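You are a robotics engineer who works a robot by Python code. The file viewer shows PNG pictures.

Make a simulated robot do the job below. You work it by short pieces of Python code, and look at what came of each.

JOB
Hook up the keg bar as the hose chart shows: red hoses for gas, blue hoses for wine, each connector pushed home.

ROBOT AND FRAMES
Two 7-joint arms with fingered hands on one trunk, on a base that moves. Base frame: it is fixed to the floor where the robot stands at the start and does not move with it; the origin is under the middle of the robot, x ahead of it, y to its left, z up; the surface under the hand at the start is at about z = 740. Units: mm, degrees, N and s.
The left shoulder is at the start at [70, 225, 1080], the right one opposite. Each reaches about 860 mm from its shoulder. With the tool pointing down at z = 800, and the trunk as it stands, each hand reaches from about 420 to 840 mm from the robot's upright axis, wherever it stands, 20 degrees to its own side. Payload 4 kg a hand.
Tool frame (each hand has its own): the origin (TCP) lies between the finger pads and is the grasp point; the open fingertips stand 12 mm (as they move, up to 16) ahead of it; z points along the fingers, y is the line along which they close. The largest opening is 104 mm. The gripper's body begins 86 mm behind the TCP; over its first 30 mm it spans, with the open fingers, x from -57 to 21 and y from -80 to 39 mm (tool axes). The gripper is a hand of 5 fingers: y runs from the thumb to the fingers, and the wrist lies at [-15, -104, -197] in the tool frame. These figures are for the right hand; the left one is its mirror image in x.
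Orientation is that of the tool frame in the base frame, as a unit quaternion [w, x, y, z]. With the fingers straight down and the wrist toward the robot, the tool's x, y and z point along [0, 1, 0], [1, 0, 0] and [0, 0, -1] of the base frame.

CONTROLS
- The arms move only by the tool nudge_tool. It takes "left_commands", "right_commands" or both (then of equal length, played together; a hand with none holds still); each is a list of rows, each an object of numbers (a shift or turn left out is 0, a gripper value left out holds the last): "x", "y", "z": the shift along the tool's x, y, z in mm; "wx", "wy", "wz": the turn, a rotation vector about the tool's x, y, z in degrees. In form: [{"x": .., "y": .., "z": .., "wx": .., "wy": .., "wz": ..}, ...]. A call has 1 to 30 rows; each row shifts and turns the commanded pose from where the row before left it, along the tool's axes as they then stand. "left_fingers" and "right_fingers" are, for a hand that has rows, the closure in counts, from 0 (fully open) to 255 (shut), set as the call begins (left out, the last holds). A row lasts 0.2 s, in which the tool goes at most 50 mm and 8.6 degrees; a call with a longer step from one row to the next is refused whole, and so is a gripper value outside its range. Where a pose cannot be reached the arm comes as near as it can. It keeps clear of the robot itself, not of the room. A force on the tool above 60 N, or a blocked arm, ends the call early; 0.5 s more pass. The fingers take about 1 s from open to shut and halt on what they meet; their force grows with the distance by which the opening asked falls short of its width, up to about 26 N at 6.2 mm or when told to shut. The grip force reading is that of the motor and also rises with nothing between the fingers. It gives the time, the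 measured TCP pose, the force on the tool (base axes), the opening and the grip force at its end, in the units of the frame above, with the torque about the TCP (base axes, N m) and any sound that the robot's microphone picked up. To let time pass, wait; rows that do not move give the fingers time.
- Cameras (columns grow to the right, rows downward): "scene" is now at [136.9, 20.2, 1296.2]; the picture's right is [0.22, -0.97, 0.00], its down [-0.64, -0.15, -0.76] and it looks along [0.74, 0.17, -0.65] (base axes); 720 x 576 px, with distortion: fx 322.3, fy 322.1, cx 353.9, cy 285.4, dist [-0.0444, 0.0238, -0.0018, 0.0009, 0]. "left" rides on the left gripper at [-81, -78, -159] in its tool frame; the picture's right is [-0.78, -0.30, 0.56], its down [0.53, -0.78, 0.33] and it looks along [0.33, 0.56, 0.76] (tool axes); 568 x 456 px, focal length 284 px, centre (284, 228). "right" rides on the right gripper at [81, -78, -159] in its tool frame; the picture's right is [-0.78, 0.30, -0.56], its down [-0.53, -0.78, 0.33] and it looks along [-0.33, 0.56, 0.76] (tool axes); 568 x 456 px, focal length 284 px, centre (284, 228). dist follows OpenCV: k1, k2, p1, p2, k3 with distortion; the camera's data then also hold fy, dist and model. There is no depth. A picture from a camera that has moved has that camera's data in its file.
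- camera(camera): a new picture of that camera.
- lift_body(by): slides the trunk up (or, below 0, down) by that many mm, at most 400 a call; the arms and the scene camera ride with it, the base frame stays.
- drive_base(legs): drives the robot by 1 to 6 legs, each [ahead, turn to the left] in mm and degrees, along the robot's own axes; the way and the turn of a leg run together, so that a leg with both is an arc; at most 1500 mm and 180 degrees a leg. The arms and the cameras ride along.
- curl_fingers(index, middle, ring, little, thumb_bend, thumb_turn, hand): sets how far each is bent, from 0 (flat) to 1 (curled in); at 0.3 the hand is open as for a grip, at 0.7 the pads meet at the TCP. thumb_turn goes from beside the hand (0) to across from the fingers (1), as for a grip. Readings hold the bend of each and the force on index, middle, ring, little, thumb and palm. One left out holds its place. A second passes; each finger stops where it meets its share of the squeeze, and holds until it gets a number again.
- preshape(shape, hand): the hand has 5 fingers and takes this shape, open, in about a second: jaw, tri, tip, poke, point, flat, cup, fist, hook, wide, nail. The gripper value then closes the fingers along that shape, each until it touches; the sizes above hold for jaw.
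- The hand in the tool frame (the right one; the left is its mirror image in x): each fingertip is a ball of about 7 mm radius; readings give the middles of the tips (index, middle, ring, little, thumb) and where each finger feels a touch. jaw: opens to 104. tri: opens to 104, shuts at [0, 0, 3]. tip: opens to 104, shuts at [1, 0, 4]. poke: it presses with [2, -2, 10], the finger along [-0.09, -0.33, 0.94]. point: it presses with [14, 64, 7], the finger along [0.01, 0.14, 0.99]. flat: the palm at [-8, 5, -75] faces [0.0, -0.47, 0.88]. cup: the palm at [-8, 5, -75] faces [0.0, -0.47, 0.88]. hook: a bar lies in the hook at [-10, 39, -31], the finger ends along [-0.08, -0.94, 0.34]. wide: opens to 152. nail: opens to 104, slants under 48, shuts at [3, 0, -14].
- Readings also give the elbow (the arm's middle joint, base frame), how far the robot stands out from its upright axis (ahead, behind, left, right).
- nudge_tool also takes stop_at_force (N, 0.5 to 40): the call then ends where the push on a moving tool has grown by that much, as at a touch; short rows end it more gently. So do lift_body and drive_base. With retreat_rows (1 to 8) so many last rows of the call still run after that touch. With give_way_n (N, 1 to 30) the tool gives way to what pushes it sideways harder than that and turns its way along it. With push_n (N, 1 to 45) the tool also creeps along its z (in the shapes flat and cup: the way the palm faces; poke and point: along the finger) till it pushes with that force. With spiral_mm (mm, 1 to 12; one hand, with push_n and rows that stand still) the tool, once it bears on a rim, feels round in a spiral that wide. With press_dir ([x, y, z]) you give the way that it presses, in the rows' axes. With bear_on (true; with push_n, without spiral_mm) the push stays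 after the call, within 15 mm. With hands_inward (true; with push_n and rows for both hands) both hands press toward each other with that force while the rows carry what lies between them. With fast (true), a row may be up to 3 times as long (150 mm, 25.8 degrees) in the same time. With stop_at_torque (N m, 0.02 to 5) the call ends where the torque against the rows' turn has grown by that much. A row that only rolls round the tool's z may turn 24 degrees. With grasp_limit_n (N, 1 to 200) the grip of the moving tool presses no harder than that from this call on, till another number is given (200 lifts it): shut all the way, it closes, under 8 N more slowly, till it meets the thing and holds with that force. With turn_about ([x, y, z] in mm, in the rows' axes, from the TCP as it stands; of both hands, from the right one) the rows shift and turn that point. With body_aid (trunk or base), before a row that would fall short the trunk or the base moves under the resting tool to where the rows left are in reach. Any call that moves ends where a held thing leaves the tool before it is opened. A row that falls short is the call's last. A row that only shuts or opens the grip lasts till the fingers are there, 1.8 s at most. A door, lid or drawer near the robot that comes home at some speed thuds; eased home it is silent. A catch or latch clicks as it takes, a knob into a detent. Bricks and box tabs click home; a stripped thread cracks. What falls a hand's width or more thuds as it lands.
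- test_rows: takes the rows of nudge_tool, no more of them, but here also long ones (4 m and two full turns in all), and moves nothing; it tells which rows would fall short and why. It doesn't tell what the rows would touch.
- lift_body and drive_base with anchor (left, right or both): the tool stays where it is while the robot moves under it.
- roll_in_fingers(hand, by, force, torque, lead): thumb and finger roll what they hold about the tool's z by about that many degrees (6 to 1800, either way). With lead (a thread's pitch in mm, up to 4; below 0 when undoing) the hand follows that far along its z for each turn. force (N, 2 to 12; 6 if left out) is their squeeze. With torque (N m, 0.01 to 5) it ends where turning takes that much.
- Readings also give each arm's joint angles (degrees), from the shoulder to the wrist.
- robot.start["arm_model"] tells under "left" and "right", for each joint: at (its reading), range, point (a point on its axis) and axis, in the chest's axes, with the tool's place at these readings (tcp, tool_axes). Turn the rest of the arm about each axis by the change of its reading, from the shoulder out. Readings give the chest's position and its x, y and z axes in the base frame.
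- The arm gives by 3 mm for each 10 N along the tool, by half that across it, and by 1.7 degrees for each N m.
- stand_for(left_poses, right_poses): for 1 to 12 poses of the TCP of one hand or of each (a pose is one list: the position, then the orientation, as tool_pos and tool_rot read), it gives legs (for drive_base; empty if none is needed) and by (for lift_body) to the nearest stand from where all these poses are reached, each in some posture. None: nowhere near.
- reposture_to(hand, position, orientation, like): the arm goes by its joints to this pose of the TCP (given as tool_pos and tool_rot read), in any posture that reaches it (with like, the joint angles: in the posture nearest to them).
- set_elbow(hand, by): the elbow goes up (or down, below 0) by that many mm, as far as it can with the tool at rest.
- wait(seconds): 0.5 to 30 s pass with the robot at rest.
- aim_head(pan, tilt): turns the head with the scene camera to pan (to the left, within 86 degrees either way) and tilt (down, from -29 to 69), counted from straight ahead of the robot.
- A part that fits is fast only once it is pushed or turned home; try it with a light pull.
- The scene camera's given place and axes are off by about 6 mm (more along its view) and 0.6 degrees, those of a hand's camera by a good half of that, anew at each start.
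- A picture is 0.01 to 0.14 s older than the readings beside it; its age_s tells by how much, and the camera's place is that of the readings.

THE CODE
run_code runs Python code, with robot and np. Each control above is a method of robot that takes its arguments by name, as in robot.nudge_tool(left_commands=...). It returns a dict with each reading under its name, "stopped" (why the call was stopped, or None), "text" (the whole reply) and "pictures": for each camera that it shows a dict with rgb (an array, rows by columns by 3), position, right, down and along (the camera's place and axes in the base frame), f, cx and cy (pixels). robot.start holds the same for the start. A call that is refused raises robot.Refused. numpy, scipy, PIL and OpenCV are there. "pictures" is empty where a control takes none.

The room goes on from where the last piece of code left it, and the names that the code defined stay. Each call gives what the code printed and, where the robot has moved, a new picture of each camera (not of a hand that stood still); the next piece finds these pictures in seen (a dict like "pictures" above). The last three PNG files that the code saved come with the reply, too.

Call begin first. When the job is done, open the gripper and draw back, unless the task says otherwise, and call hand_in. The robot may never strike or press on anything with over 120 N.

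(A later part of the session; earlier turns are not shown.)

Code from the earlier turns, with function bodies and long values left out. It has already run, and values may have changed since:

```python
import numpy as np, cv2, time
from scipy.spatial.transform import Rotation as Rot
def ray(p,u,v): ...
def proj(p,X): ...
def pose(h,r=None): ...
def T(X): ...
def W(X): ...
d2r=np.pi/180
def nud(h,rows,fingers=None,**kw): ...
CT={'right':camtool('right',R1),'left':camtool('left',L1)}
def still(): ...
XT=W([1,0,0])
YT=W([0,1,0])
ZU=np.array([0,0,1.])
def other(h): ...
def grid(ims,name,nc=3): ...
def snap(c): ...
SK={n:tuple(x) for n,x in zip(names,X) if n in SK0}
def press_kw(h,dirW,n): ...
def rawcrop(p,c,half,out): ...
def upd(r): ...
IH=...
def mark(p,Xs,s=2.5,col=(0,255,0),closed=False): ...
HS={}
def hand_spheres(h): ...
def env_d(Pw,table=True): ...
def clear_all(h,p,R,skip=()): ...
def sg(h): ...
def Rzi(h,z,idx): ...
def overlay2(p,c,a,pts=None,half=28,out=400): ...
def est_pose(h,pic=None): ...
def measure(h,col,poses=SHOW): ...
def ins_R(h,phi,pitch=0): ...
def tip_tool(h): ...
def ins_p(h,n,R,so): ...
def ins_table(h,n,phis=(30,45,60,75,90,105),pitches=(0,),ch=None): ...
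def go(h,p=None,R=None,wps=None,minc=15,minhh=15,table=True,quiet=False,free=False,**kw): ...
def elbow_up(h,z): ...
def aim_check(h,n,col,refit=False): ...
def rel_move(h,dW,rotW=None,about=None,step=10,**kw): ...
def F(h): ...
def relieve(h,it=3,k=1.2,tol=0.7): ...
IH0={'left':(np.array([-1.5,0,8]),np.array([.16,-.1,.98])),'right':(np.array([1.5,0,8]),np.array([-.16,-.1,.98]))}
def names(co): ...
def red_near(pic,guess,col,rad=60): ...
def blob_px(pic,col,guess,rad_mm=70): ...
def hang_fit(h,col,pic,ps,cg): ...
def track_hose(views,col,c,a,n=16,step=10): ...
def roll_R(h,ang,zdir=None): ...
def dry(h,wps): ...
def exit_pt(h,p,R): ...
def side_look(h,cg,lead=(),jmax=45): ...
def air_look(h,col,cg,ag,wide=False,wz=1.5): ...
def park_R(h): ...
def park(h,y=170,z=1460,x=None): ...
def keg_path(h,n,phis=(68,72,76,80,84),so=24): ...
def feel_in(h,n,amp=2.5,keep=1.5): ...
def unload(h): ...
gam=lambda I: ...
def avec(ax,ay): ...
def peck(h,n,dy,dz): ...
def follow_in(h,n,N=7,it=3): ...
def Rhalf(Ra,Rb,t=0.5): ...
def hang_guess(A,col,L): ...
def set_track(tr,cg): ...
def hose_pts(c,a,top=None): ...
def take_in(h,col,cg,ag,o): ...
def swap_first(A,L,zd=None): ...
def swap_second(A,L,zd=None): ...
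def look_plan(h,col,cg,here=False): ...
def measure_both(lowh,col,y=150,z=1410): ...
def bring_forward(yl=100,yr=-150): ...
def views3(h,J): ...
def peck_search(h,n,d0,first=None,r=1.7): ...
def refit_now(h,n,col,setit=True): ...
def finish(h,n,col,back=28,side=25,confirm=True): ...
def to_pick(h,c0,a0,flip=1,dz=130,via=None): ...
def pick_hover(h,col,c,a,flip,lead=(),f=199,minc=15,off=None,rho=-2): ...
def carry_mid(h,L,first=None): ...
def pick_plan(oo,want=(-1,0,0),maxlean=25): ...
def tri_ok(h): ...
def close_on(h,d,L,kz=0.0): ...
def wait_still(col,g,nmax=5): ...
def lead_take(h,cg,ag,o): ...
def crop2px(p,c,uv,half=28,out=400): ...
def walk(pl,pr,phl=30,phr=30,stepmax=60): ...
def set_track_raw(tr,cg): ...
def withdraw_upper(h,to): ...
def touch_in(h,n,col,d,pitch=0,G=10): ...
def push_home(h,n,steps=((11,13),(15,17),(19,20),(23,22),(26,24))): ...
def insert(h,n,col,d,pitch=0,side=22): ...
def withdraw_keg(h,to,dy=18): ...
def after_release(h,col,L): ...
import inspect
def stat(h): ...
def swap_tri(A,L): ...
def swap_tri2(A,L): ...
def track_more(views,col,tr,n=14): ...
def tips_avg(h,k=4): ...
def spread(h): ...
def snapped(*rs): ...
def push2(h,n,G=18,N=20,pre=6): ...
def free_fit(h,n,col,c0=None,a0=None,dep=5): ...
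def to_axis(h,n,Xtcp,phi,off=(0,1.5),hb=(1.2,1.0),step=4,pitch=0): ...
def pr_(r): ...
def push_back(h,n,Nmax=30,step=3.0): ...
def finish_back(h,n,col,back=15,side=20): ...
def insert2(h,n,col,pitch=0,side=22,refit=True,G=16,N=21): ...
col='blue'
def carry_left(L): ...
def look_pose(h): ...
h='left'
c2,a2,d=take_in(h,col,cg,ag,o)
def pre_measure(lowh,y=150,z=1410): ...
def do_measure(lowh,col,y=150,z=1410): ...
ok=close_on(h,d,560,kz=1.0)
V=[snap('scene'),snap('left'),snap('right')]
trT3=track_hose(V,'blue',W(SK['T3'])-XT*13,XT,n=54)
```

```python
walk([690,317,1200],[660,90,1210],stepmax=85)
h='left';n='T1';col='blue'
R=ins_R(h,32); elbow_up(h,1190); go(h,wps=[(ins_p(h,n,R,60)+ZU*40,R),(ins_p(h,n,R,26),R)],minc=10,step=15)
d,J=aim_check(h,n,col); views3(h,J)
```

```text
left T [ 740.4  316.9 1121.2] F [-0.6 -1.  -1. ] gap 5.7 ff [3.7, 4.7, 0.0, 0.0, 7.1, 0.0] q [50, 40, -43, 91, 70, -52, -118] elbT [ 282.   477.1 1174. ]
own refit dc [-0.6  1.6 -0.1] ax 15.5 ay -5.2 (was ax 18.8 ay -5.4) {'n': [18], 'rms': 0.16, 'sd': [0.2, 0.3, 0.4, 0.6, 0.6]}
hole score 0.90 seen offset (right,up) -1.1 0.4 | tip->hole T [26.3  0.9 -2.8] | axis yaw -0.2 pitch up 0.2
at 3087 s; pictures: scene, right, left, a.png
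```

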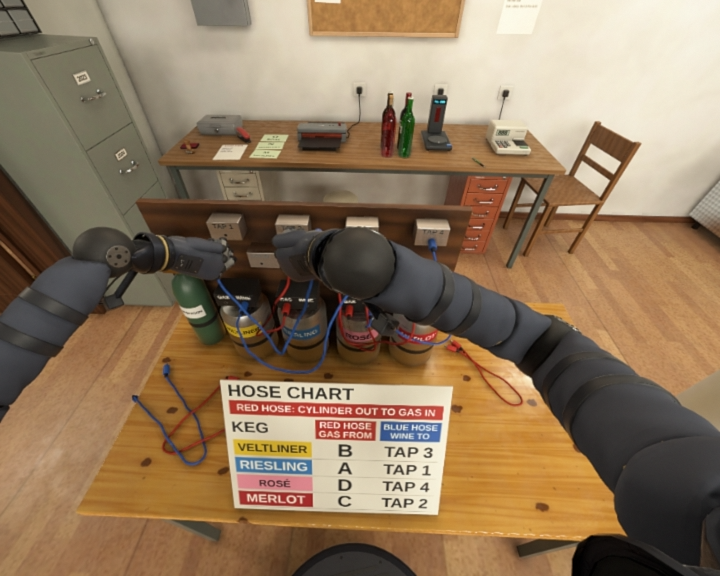

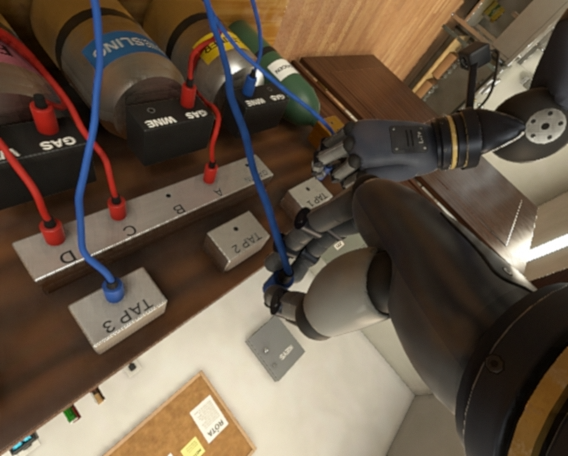

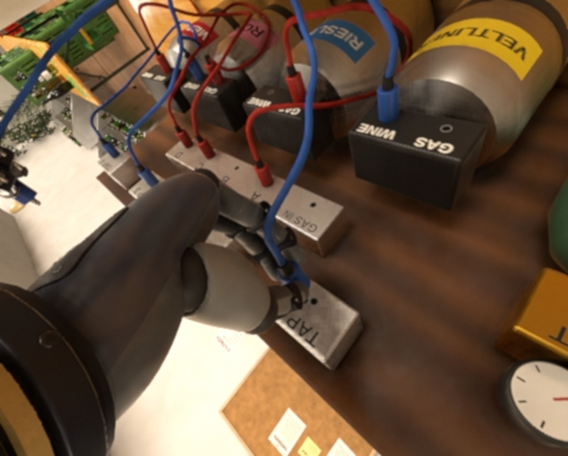

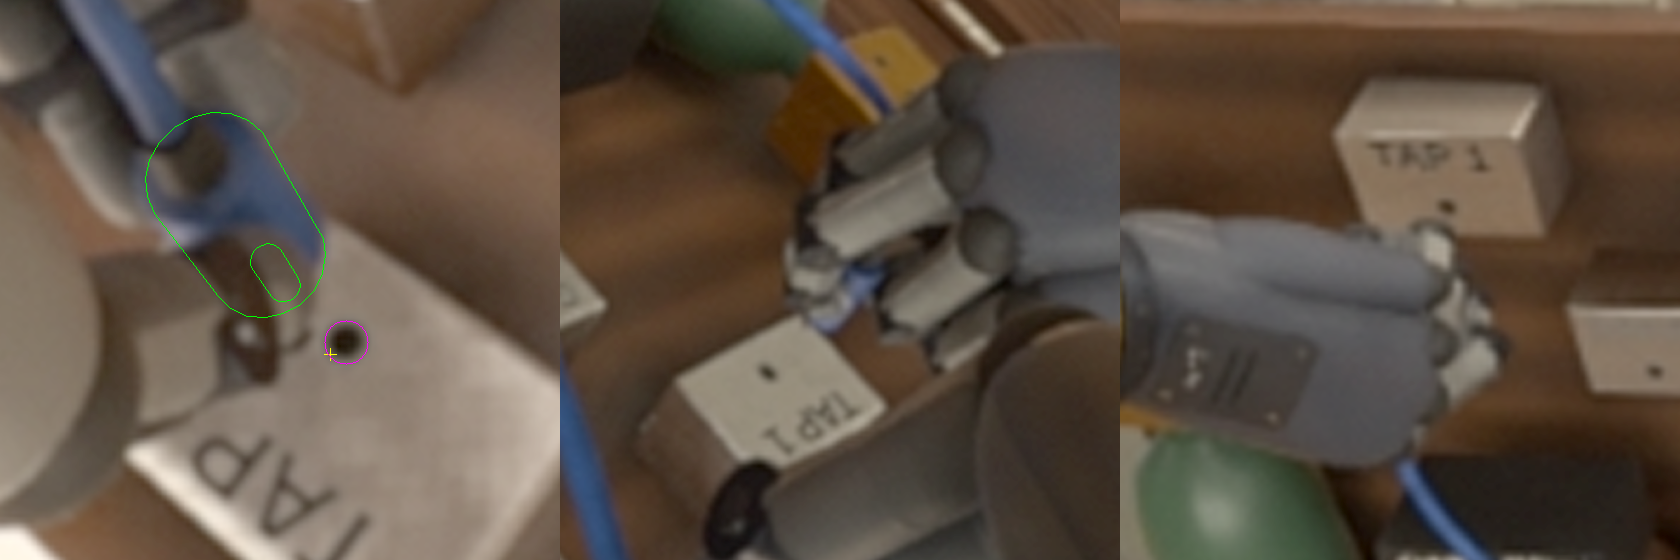

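```python
ok,dd=insert2(h,n,col,0,side=22)
```

```text
own refit dc [-0.1  0.8 -0.2] ax 16.4 ay -4.4 (was ax 18.8 ay -5.4) {'n': [14], 'rms': 0.13, 'sd': [0.3, 0.3, 0.4, 0.9, 0.6]}
hole score 0.91 seen offset (right,up) -1.1 0.4 | tip->hole T [26.7  1.3 -1.5] | axis yaw 0.2 pitch up -2.4
own refit dc [-0.7  0.4  0.1] ax 15.9 ay -4.1 (was ax 16.4 ay -4.4) {'n': [15], 'rms': 0.17, 'sd': [0.2, 0.3, 0.4, 0.6, 0.5]}
hole score 0.33 seen offset (right,up) -2.1 0.1 | tip->hole T [11.1 -0.8 -0.6] | axis yaw 0.3 pitch up -0.2
STOPPED: stopped in row 9 (left hand): the force on the tool changed by as much as was asked; the commanded pose now li
T1 tip rel hole [ 3.3  0.2 -0.3] F [-4.5 -0.9  0.8] gap 6.9 [6.7, 7.1, 0.1, 0.1, 11.0, 0.0]
T1 tip rel hole [ 5.1  0.2 -0.5] F [-5.1  0.2  1.4] gap 6.9 [6.7, 6.6, 0.0, 0.0, 11.1, 0.1]
T1 tip rel hole [4.9 0.4 0.6] F [-5.   0.3  0.4] gap 6.5 [8.5, 6.5, 0.1, 0.0, 15.5, 0.0]
spread 19.0
T1 tip rel hole [8.2 0.3 0. ] F [-10.5   0.2   1. ] gap 6.6 [10.1, 7.5, 0.1, 0.1, 17.4, 0.1]
  spread 20.1 [[-10.0, 9.8, 2.8], [10.1, 8.8, 3.8], [0.7, -11.2, 2.8]]
>> heard: snap
T1 tip rel hole [11.8  0.2  0.8] F [-11.6  -1.    1.4] gap 6.9 [13.6, 11.4, 0.1, 0.0, 17.4, 0.0]
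  spread 18.0 [[-9.2, 10.8, 4.3], [8.8, 9.0, 3.8], [-0.8, -11.2, 3.4]]
snap True
pull [ 3.1 -0.3  0.5] after 3.5 mm
T1 tip rel hole [10.2  0.4  1.2] F [ 4.1 -0.4  0.7] gap 5.6 [6.1, 5.8, 0.1, 0.0, 7.0, 0.0]
holds True
left T [ 748.2  306.4 1142.1] F [ 0.1 -0.5  0.4] gap 30.8 ff [0.1, 0.0, 0.0, 0.0, 0.0, 0.1] q [52, 38, -43, 91, 69, -52, -117] elbT [ 292.2  469.2 1176.5]
None
{'taps': 36, 'plugs': 3}
pnp ['B', 'Veg'] shift T [0.7 0.7 0.3] rot [0.04, -0.05, 0.04] res 0.0
T1 gap to face -0.0 {'n': [37], 'rms': 0.12, 'sd': [0.9, 0.2, 0.2, 0.7, 0.5]}
at 3121 s; pictures: scene, left, a.png
```

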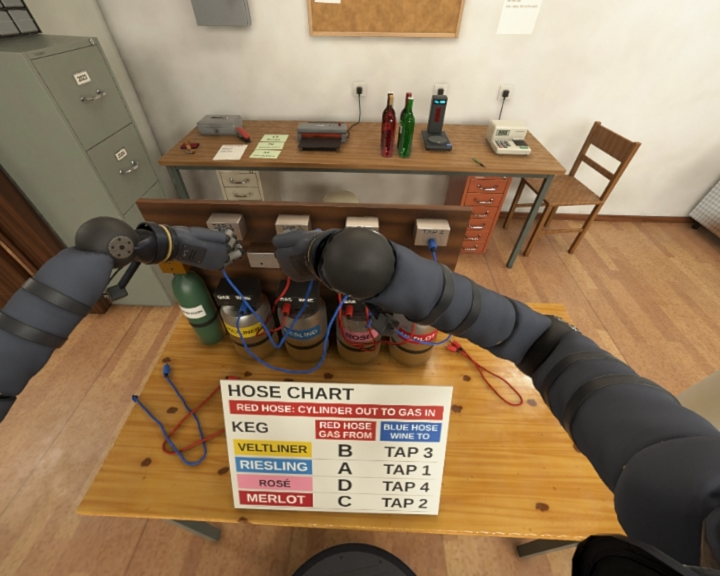

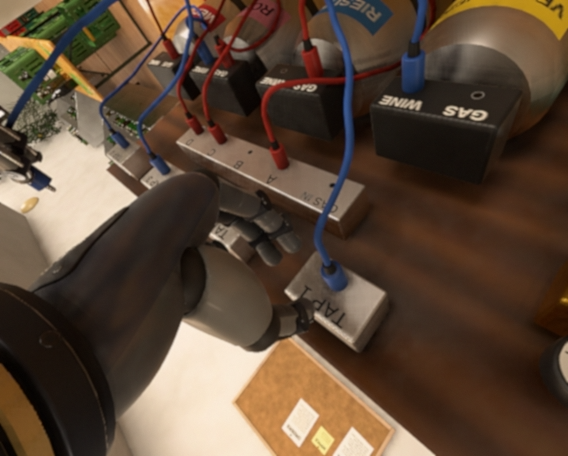

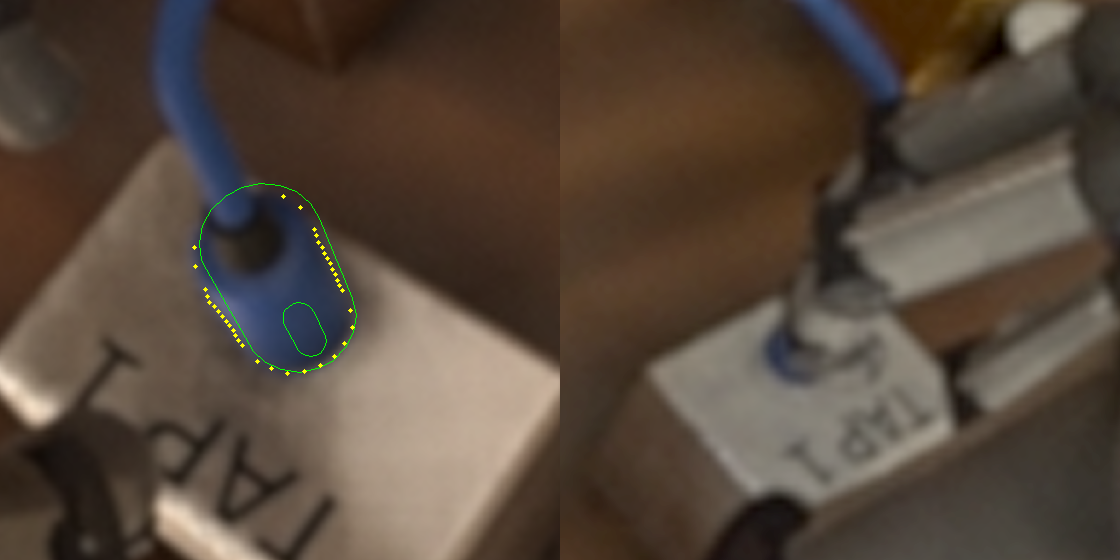

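```python
withdraw_upper('left',[680,380,1190])
h='right'; n='Riw'
wps=keg_path(h,n); dry(h,wps); go(h,wps=[(wps[0][0]+ZU*40,wps[0][1])],step=15); elbow_up(h,1170); still()
V=[snap('scene'),snap('left'),snap('right')]
trV=track_hose([V[0],V[1]],'blue',W(SK['Vew'])-XT*13,XT,n=40); print(np.round(T(trV)).astype(int).tolist()[::2])
trV=track_hose([V[2],V[1]],'blue',W(SK['T3'])-XT*13,XT,n=40); print(np.round(T(trV)).astype(int).tolist()[::2])
```

```text
keg path phi 72 clear 19
right [668, 143, 1090] hand 79 chart#9 arm 109 self 102 hh 133 jump 5 m 16 fail None q [62, 4, -77, 93, 16, -99, -72]
right [680, 143, 1010] hand 28 plugs#24 arm 76 self 88 hh 137 jump 3 m 18 fail None q [54, 3, -79, 84, 9, -90, -72]
right [682, 143, 960] hand 19 chart#0 arm 43 self 77 hh 157 jump 2 m 25 fail None q [50, 2, -80, 78, 4, -83, -71]
right T [ 668.6  142.7 1129.7] F [-0.6  0.2 -0.1] gap 8.7 ff [3.7, 3.3, 0.0, 0.1, 5.8, 0.0] q [66, 4, -75, 95, 20, -103, -74] elbT [ 514.2 -139.9 1195.2]
[[703, 293, 959], [683, 296, 957]]
[[763, 17, 1116], [745, 17, 1107], [728, 13, 1098]]
at 3129 s; pictures: scene, right, left
```

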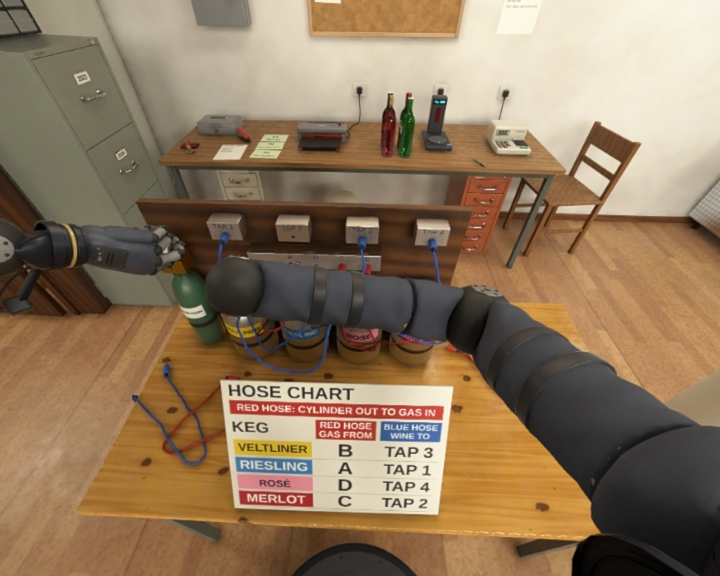

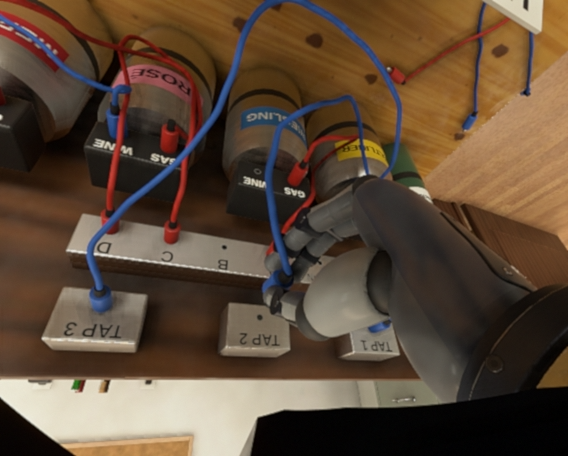

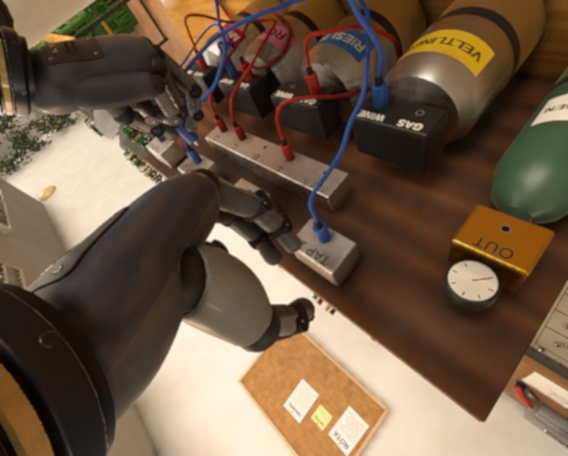

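```python
def poly_tri(pa,A,pb,B,rng=(80,700)):
    B=np.array(B,float); Bd=np.vstack([np.linspace(B[i],B[i+1],20) for i in range(len(B)-1)]); out=[]
    for u,v in A:
        dv=ray(pa,u,v); dv=dv[1] if isinstance(dv,tuple) else dv; ts=np.arange(*rng,1.0); Pp=pa['position']+ts[:,None]*dv/np.linalg.norm(dv)
        e=np.linalg.norm(proj(pb,Pp)[:,None]-Bd[None],axis=2).min(1); k=[i for i in range(1,len(e)-1) if e[i]<=e[i-1] and e[i]<e[i+1] and e[i]<2.5]
        print((u,v),[np.round(T(Pp[i])).astype(int).tolist() for i in k]); out.append([Pp[i] for i in k])
    return out
o_=poly_tri(V[2],[(180,157),(215,118),(236,60),(255,15),(285,2),(330,20),(375,65),(398,110),(392,165)],V[0],[(362,262),(352,285),(338,305),(329,328),(323,358),(305,371),(280,371),(258,358),(243,335),(240,315)])
```

```text
(180, 157) [[671, 61, 1040], [684, 60, 1027]]
(215, 118) [[704, 84, 933]]
(236, 60) [[614, 87, 981], [622, 88, 964], [630, 89, 946], [639, 90, 928], [648, 92, 908], [658, 93, 888]]
(255, 15) [[586, 93, 964]]
(285, 2) [[571, 110, 965], [572, 111, 960]]
(330, 20) [[576, 155, 934], [577, 156, 930]]
(375, 65) [[591, 212, 938]]
(398, 110) [[605, 240, 973]]
(392, 165) [[656, 272, 985]]
at 3129 s; pictures: none, as the robot has not moved
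```

```python
r=go(h,wps=wps,minc=10,step=10,stop_at_force=4)
d,J=aim_check(h,n,col); views3(h,J)
```

```text
right T [680.3 142.9 959.8] F [-0.3  0.7 -0.3] gap 8.7 ff [3.7, 3.4, 0.0, 0.1, 5.6, 0.0] q [54, 3, -85, 78, 8, -83, -67] elbT [ 475.5 -142.8 1131.9]
own refit dc [ 0.  -0.4  0.2] ax -13.3 ay -2.2 (was ax -13.3 ay -4.3) {'n': [15], 'rms': 0.13, 'sd': [0.2, 0.3, 0.4, 1.3, 0.5]}
hole score 0.83 seen offset (right,up) -0.6 -0.1 | tip->hole T [24.8  1.   0.1] | axis yaw 0.0 pitch up -2.0
at 3136 s; pictures: scene, right, a.png
```

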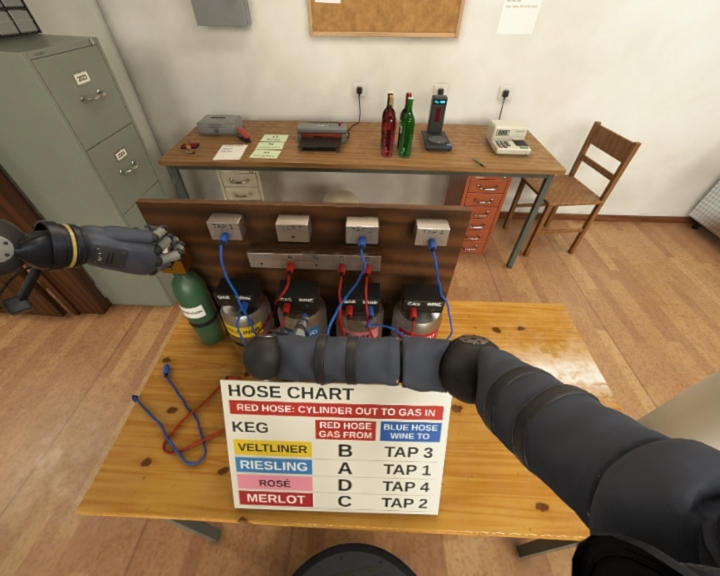

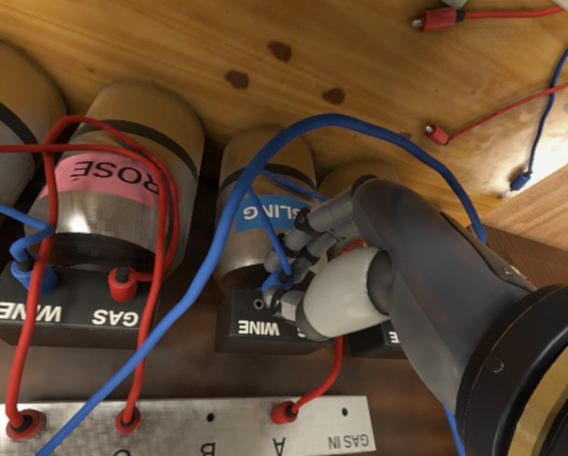

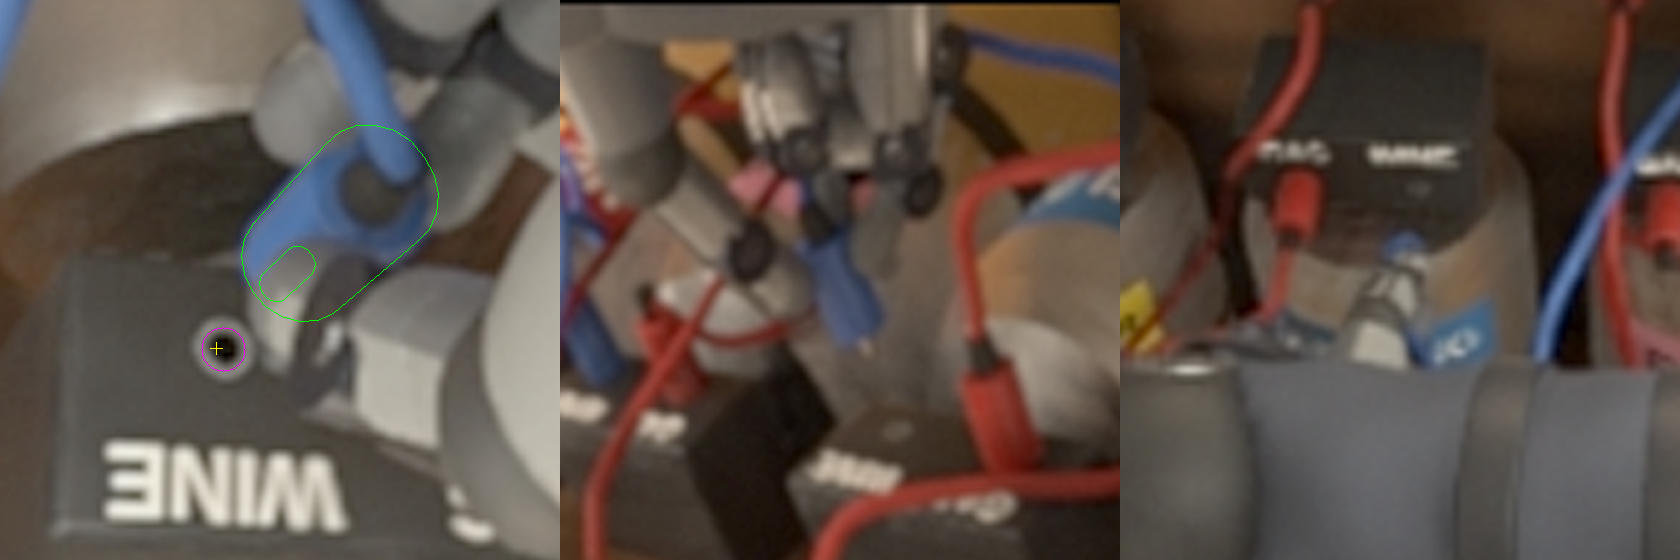

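```python
ok,dd=insert2(h,n,col,2,side=10)
```

```text
own refit dc [ 0.2 -0.3  0.3] ax -12.4 ay -0.8 (was ax -13.3 ay -4.3) {'n': [14], 'rms': 0.18, 'sd': [0.2, 0.3, 0.4, 1.9, 0.8]}
hole score 0.88 seen offset (right,up) -0.4 -0.4 | tip->hole T [24.3  1.   1.2] | axis yaw 0.3 pitch up -5.5
own refit dc [-0.1 -0.3  0.1] ax -12.6 ay -0.1 (was ax -12.4 ay -0.8) {'n': [15], 'rms': 0.19, 'sd': [0.2, 0.2, 0.4, 0.8, 0.5]}
hole score 0.43 seen offset (right,up) -0.1 0.4 | tip->hole T [11.4 -1.  -1. ] | axis yaw -0.2 pitch up -1.9
STOPPED: stopped in row 6 (right hand): the force on the tool changed by as much as was asked; the commanded pose now l
Riw tip rel hole [ 0.3  2.  -0.1] F [-4.3 -1.1 -0.6] gap 6.4 [5.3, 5.8, 0.0, 0.0, 9.4, 0.0]
Riw tip rel hole [ 1.2  0.7 -0.8] F [-5.3  0.1 -0.3] gap 6.5 [5.3, 6.4, 0.0, 0.0, 9.4, 0.0]
Riw tip rel hole [ 1.4 -0.4 -0.8] F [-6.2 -1.   0.4] gap 6.6 [5.4, 6.5, 0.1, 0.0, 9.6, 0.0]
Riw tip rel hole [ 1.4 -0.4 -0.8] F [-7.4  0.1  0. ] gap 6.6 [5.2, 6.7, 0.0, 0.0, 9.6, 0.0]
snap False
refit [-1.9 -1.7  9.9] ax -12.4 ay 0.9 {'n': [15], 'rms': 0.07, 'sd': [0.3, 0.4, 0.6, 1.6, 0.9]} | axis yaw,pitch [ 0.6 -3.6] tip [ 2.6 -0.5 -1.1]
at 3150 s; pictures: scene, right, a.png
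```

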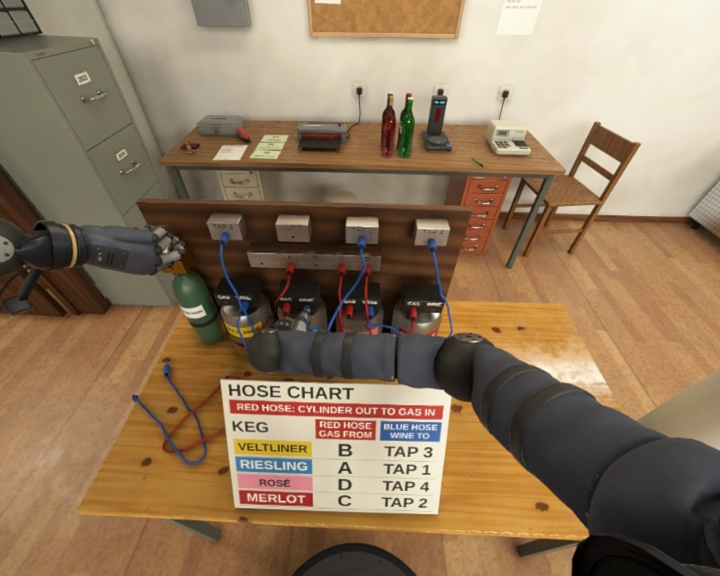

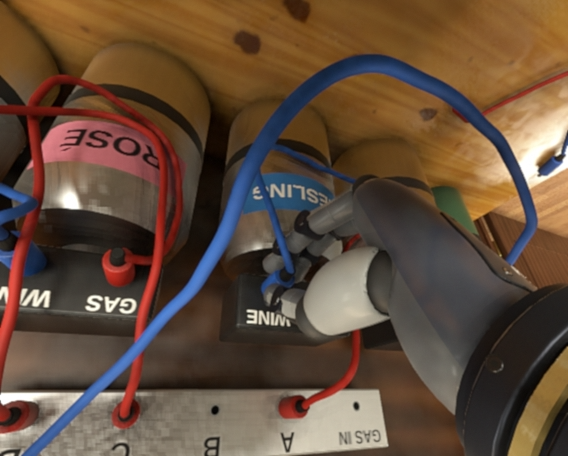

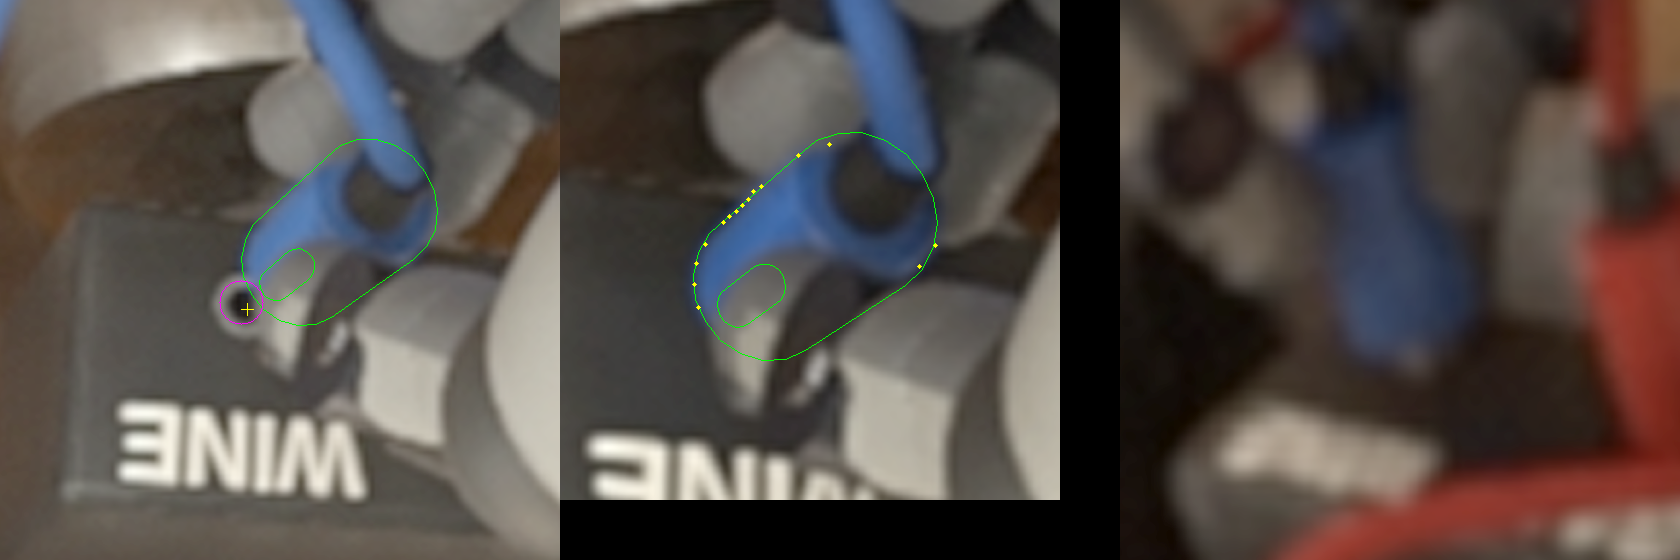

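```python
feel_in(h,n,amp=2.2); relieve(h,2); dd=follow_in(h,n,N=7)
p,R=pose(h); grid([refit_now(h,n,col,False),gam(rawcrop(snap('left'),W(SK[n])-XT*10,35,500))],'a.png')
```

```text
base [-2.7  0.4 -0.1]
[-2.8 -0.5 -0.1] [-2.3  1.8 -0.5]
[-2.4  0.1 -1.8] [-2.1 -0.   1.8]
Riw tip rel hole [ 2.6 -1.4 -0.5] F [-6.6 -0.5 -0.9] gap 6.7 [5.6, 7.8, 0.0, 0.1, 9.3, 0.0]
Riw tip rel hole [ 2.4 -0.9 -0.1] F [-7.2 -0.  -0.1] gap 6.7 [5.4, 7.7, 0.1, 0.1, 9.3, 0.0]
Riw tip rel hole [ 2.4 -1.1 -0.9] F [-5.3  0.6  1.1] gap 6.6 [5.7, 7.2, 0.1, 0.0, 9.6, 0.1]
refit [-2.2 -2.   9.9] ax -14.0 ay 4.5 {'n': [13], 'rms': 0.1, 'sd': [0.4, 0.3, 0.6, 1.1, 0.9]} | axis yaw,pitch [ 3.2 -6.3] tip [ 3.1  0.1 -1.6]
at 3168 s; pictures: scene, a.png
```

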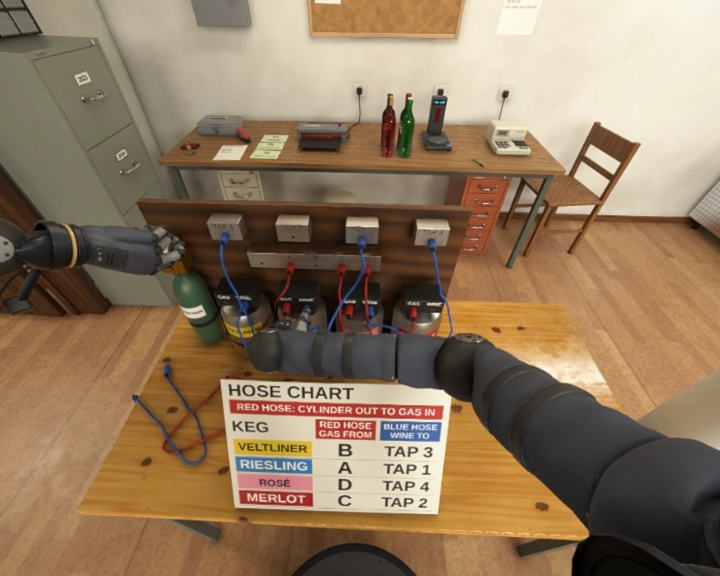

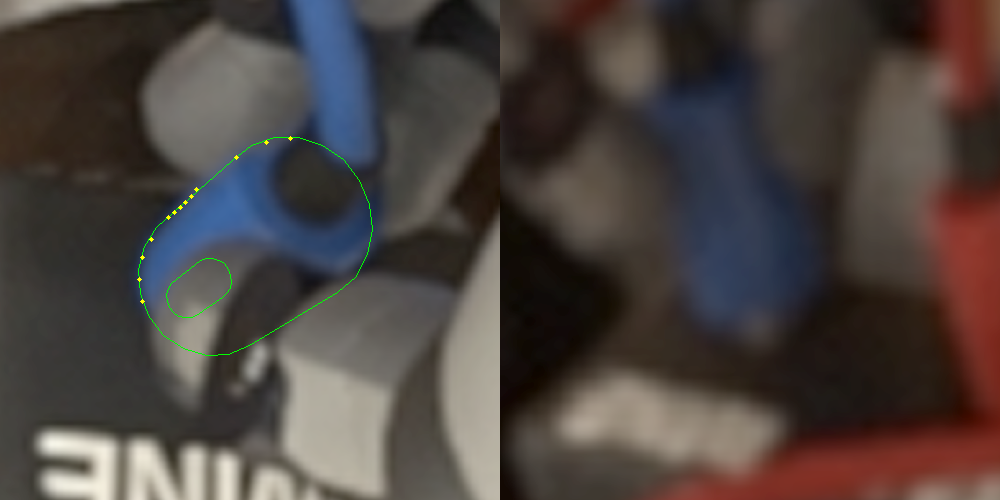

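```python
refit_now(h,n,col,True); p,R=pose(h); print({k:int(v) for k,v in clear_all(h,p,R).items() if v<40})
aw=R@IH[h][1]; rv=np.cross(aw,XT*np.cos(1.5*d2r)-ZU*np.sin(1.5*d2r)); t_=tip_tool(h)
for fr in (0.5,1.0):
    R1=Rot.from_rotvec(rv*fr).as_matrix()@R; p1=p+R@t_-R1@t_; print(fr,{k:int(v) for k,v in clear_all(h,p1,R1).items() if v<40})
```

```text
refit [-2.3 -1.8  9.8] ax -13.4 ay 3.7 {'n': [11], 'rms': 0.09, 'sd': [0.4, 0.4, 0.6, 2.2, 1.2]} | axis yaw,pitch [ 2.4 -5.8] tip [ 3.1  0.  -1.5]
{'heads': 17, 'kegs': 16, 'chart': 5, 'plugs': 12}
0.5 {'heads': 16, 'kegs': 14, 'chart': -3, 'plugs': 11}
1.0 {'heads': 15, 'kegs': 12, 'chart': -11, 'plugs': 10}
at 3168 s; pictures: none, as the robot has not moved
```

```python
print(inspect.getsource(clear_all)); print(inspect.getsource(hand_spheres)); print(HS)
ins_table(h,n,phis=(68,72,76,80,84,88,92),pitches=(2,4))
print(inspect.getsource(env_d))
```

```text
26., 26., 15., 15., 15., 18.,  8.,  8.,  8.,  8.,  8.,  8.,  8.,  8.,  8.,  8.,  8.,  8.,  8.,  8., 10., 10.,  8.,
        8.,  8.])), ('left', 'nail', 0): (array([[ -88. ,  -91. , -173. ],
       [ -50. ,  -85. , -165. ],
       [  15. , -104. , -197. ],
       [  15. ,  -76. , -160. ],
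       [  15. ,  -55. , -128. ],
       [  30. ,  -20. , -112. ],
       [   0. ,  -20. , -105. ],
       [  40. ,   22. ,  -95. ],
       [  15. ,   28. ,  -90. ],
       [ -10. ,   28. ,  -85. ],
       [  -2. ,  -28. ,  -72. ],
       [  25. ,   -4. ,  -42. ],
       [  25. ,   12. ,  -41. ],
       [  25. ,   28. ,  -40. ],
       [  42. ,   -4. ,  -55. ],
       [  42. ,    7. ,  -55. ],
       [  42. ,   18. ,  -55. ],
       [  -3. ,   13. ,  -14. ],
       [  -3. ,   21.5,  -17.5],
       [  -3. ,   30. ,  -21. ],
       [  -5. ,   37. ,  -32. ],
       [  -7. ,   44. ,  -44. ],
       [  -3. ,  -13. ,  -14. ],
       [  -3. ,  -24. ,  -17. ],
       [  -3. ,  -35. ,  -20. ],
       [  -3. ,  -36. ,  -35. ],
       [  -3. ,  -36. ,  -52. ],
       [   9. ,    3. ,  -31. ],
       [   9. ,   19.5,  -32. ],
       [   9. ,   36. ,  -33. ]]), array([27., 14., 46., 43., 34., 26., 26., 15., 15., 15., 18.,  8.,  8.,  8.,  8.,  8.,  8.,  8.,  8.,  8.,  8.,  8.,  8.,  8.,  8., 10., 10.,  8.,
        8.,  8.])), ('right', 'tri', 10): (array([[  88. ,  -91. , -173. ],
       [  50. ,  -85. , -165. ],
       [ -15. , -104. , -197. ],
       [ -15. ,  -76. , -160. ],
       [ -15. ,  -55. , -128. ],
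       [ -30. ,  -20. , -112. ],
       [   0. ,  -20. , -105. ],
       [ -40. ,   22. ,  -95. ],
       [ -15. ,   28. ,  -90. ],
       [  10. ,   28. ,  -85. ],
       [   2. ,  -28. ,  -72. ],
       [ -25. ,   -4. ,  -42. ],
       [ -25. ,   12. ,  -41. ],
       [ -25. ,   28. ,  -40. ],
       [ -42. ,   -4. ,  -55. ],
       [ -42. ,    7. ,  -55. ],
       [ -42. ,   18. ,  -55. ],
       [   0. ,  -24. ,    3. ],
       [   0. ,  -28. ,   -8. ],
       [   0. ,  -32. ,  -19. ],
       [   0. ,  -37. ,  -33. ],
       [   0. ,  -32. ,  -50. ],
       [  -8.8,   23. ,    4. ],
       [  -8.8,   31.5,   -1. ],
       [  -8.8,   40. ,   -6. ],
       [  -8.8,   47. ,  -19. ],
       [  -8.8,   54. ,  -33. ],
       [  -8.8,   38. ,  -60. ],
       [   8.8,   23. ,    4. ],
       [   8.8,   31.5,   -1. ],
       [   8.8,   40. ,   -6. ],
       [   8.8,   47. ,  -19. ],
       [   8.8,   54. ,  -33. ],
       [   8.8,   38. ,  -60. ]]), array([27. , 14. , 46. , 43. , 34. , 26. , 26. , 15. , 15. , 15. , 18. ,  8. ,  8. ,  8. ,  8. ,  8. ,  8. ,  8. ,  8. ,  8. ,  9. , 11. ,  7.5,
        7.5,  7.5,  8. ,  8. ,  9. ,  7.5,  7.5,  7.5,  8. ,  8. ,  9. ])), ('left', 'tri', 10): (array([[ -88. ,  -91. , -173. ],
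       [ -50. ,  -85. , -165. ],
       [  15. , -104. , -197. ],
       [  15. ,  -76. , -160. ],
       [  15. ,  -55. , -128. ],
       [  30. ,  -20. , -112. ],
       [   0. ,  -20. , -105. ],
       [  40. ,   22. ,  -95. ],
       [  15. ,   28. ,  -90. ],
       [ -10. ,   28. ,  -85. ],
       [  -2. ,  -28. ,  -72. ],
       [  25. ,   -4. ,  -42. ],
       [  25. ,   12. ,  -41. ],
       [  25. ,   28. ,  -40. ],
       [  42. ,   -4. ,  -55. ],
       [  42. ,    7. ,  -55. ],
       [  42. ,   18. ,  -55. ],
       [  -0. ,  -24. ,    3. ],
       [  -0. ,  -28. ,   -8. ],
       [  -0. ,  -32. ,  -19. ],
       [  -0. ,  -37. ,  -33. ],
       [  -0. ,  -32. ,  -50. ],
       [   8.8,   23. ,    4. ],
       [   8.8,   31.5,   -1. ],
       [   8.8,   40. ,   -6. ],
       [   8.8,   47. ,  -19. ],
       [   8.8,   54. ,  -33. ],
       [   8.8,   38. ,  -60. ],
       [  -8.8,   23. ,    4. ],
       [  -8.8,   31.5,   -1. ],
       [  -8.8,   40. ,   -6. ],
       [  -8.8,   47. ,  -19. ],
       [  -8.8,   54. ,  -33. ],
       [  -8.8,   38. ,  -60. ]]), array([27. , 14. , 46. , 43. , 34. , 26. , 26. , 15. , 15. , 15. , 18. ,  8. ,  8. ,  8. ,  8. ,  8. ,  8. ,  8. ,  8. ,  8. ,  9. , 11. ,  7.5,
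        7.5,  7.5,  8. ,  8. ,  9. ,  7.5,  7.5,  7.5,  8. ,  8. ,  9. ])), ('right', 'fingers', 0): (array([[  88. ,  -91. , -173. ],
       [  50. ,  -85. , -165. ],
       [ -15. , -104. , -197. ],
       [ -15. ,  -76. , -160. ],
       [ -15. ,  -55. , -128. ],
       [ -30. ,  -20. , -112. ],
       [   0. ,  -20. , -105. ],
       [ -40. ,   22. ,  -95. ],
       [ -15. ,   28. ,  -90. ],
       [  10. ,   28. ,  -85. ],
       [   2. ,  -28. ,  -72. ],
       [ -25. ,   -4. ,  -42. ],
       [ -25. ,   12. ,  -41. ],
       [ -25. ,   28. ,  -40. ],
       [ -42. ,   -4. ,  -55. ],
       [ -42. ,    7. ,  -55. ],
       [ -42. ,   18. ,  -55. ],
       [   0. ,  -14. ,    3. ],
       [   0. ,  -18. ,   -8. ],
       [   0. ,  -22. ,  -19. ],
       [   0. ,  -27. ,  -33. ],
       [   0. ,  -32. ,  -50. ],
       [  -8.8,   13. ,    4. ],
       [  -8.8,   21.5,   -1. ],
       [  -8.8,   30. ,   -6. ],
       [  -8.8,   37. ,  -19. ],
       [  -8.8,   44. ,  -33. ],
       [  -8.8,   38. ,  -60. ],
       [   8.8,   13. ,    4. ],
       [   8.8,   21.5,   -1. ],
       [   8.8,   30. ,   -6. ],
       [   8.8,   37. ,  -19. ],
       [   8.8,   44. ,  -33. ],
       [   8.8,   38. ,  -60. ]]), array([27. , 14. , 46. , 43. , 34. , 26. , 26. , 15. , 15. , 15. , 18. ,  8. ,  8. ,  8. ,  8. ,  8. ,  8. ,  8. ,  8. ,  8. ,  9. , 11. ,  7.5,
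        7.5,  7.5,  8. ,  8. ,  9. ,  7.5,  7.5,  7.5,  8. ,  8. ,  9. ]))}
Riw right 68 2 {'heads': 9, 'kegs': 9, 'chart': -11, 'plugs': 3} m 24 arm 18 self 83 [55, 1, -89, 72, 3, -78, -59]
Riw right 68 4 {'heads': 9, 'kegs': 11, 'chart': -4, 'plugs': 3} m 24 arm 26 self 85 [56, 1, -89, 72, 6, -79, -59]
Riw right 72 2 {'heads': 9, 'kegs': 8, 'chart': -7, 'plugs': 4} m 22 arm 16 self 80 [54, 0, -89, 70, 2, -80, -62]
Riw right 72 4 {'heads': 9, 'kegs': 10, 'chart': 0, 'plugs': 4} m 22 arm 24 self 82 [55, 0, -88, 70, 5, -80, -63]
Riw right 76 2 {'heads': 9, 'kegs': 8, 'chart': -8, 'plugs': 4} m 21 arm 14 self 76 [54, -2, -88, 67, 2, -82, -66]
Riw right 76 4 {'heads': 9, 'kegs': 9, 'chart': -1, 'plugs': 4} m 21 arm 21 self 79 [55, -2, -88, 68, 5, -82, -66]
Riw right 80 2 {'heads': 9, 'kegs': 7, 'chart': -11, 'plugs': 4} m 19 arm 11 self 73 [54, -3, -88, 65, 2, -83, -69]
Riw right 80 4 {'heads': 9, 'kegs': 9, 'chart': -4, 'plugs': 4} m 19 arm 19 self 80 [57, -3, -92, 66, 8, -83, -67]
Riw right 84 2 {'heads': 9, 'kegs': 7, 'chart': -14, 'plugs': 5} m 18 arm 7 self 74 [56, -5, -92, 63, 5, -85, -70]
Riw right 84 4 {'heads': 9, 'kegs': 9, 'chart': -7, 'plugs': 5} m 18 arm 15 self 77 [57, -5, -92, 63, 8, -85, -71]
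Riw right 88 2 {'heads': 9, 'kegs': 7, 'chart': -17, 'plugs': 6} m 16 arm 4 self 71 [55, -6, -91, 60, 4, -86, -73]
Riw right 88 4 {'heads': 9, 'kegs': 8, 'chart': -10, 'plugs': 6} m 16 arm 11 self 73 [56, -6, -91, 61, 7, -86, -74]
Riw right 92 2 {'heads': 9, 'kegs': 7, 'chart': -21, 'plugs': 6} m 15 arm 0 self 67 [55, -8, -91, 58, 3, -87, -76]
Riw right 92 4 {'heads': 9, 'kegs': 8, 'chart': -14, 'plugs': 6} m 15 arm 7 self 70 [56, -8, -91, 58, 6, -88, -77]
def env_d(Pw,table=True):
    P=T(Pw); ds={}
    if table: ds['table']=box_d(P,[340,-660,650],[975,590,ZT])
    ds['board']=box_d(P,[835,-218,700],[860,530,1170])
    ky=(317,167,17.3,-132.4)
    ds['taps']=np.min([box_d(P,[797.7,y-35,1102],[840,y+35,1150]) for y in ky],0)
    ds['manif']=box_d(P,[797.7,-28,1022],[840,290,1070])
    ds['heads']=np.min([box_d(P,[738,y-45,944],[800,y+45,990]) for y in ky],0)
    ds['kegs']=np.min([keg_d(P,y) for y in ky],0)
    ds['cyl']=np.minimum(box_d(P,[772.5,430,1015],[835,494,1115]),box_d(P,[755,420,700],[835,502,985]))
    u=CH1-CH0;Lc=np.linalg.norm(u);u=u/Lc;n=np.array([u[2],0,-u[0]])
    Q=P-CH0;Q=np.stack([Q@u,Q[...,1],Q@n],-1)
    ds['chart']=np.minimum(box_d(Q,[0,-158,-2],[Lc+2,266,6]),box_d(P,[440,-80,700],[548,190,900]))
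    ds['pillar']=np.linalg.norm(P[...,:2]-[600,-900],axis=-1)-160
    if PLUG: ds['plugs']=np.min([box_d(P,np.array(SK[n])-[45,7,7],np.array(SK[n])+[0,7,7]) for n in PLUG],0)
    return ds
at 3168 s; pictures: none, as the robot has not moved
```

```python
nud(h,[{}]*2,fingers=255,grasp_limit_n=8)
for i in range(5):
    rel_move(h,W([0,0.25,-0.7]),YT*0.8*d2r,about=np.array([0,0,4.]))
    r=nud(h,[{}]*6,**press_kw(h,XT,4.5)); f=F(h); print('F',f,end=' '); I=refit_now(h,n,col,True)
    if abs(f[2])>3.2: break
p,R=pose(h); print({k:int(v) for k,v in clear_all(h,p,R).items() if v<40})
grid([I,gam(rawcrop(snap('left'),W(SK[n])-XT*10,35,500))],'a.png')
```

```text
F [-4.6  0.4  0.2] refit [-2.1 -2.2 10.1] ax -14.8 ay 5.8 {'n': [10], 'rms': 0.09, 'sd': [0.4, 0.5, 0.6, 1.7, 1.0]} | axis yaw,pitch [ 4.6 -7.9] tip [ 4.   1.4 -3.3]
F [-3.9 -0.1  1. ] refit [-1.8 -3.1 10.7] ax -17.0 ay 6.6 {'n': [14], 'rms': 0.11, 'sd': [0.4, 0.4, 0.7, 1.2, 0.7]} | axis yaw,pitch [ 6.9 -8.6] tip [ 3.9  1.9 -3.1]
F [-4.3  0.3  2. ] refit [-2.  -3.4 10.7] ax -18.2 ay 5.4 {'n': [14], 'rms': 0.07, 'sd': [0.4, 0.4, 0.6, 1.3, 0.6]} | axis yaw,pitch [ 7.4 -7.9] tip [ 4.1  2.2 -2.2]
F [-5.  -0.4  3.4] refit [-2.4 -3.7 10.6] ax -18.5 ay 4.9 {'n': [16], 'rms': 0.08, 'sd': [0.3, 0.4, 0.6, 1.3, 0.6]} | axis yaw,pitch [ 7.6 -8.1] tip [ 4.8  2.5 -2.4]
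{'heads': 15, 'kegs': 15, 'chart': 15, 'plugs': 10}
at 3180 s; pictures: scene, right, a.png
```

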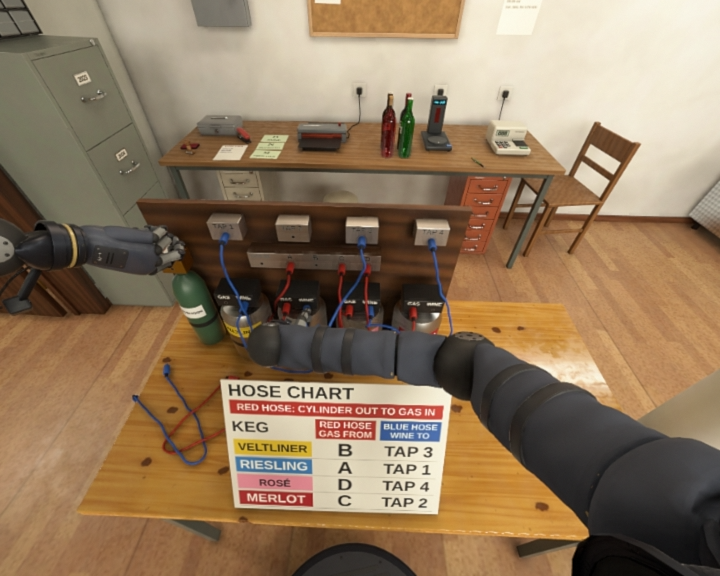

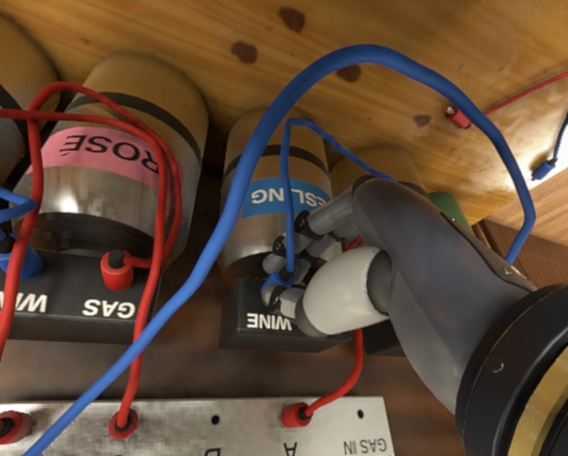

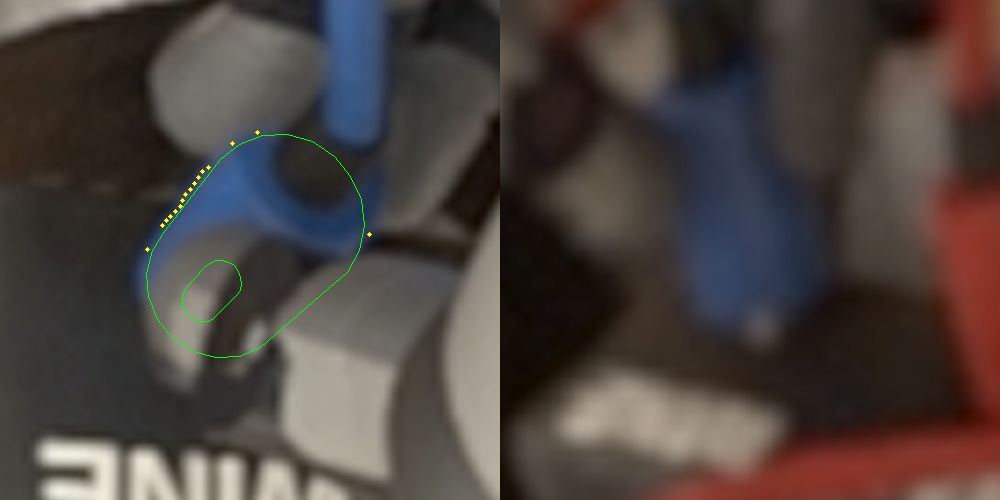

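```python
def est_cam(h,pic):
    p,R=est_pose(h,pic); q=dict(pic); q['position']=p+R@CT[h][0]; q['right'],q['down'],q['along']=(R@CT[h][1]).T; return q
def ideal_views(h,n,dep=3.5,hb=(0.4,-0.4),cams=None):
    ims=[]; cw=W(SK[n])+W([dep-22,hb[0],hb[1]])
    for cam in (cams or [h,other(h),'scene']):
        pic=snap(cam); q=est_cam(cam,pic) if cam!='scene' else pic
        I=gam(overlay2(q,cw,XT,None,25,560)); ims.append(I)
    return ims
relieve(h,2); grid(ideal_views(h,n),'a.png')
```

```text
at 3182 s; pictures: scene, a.png
```

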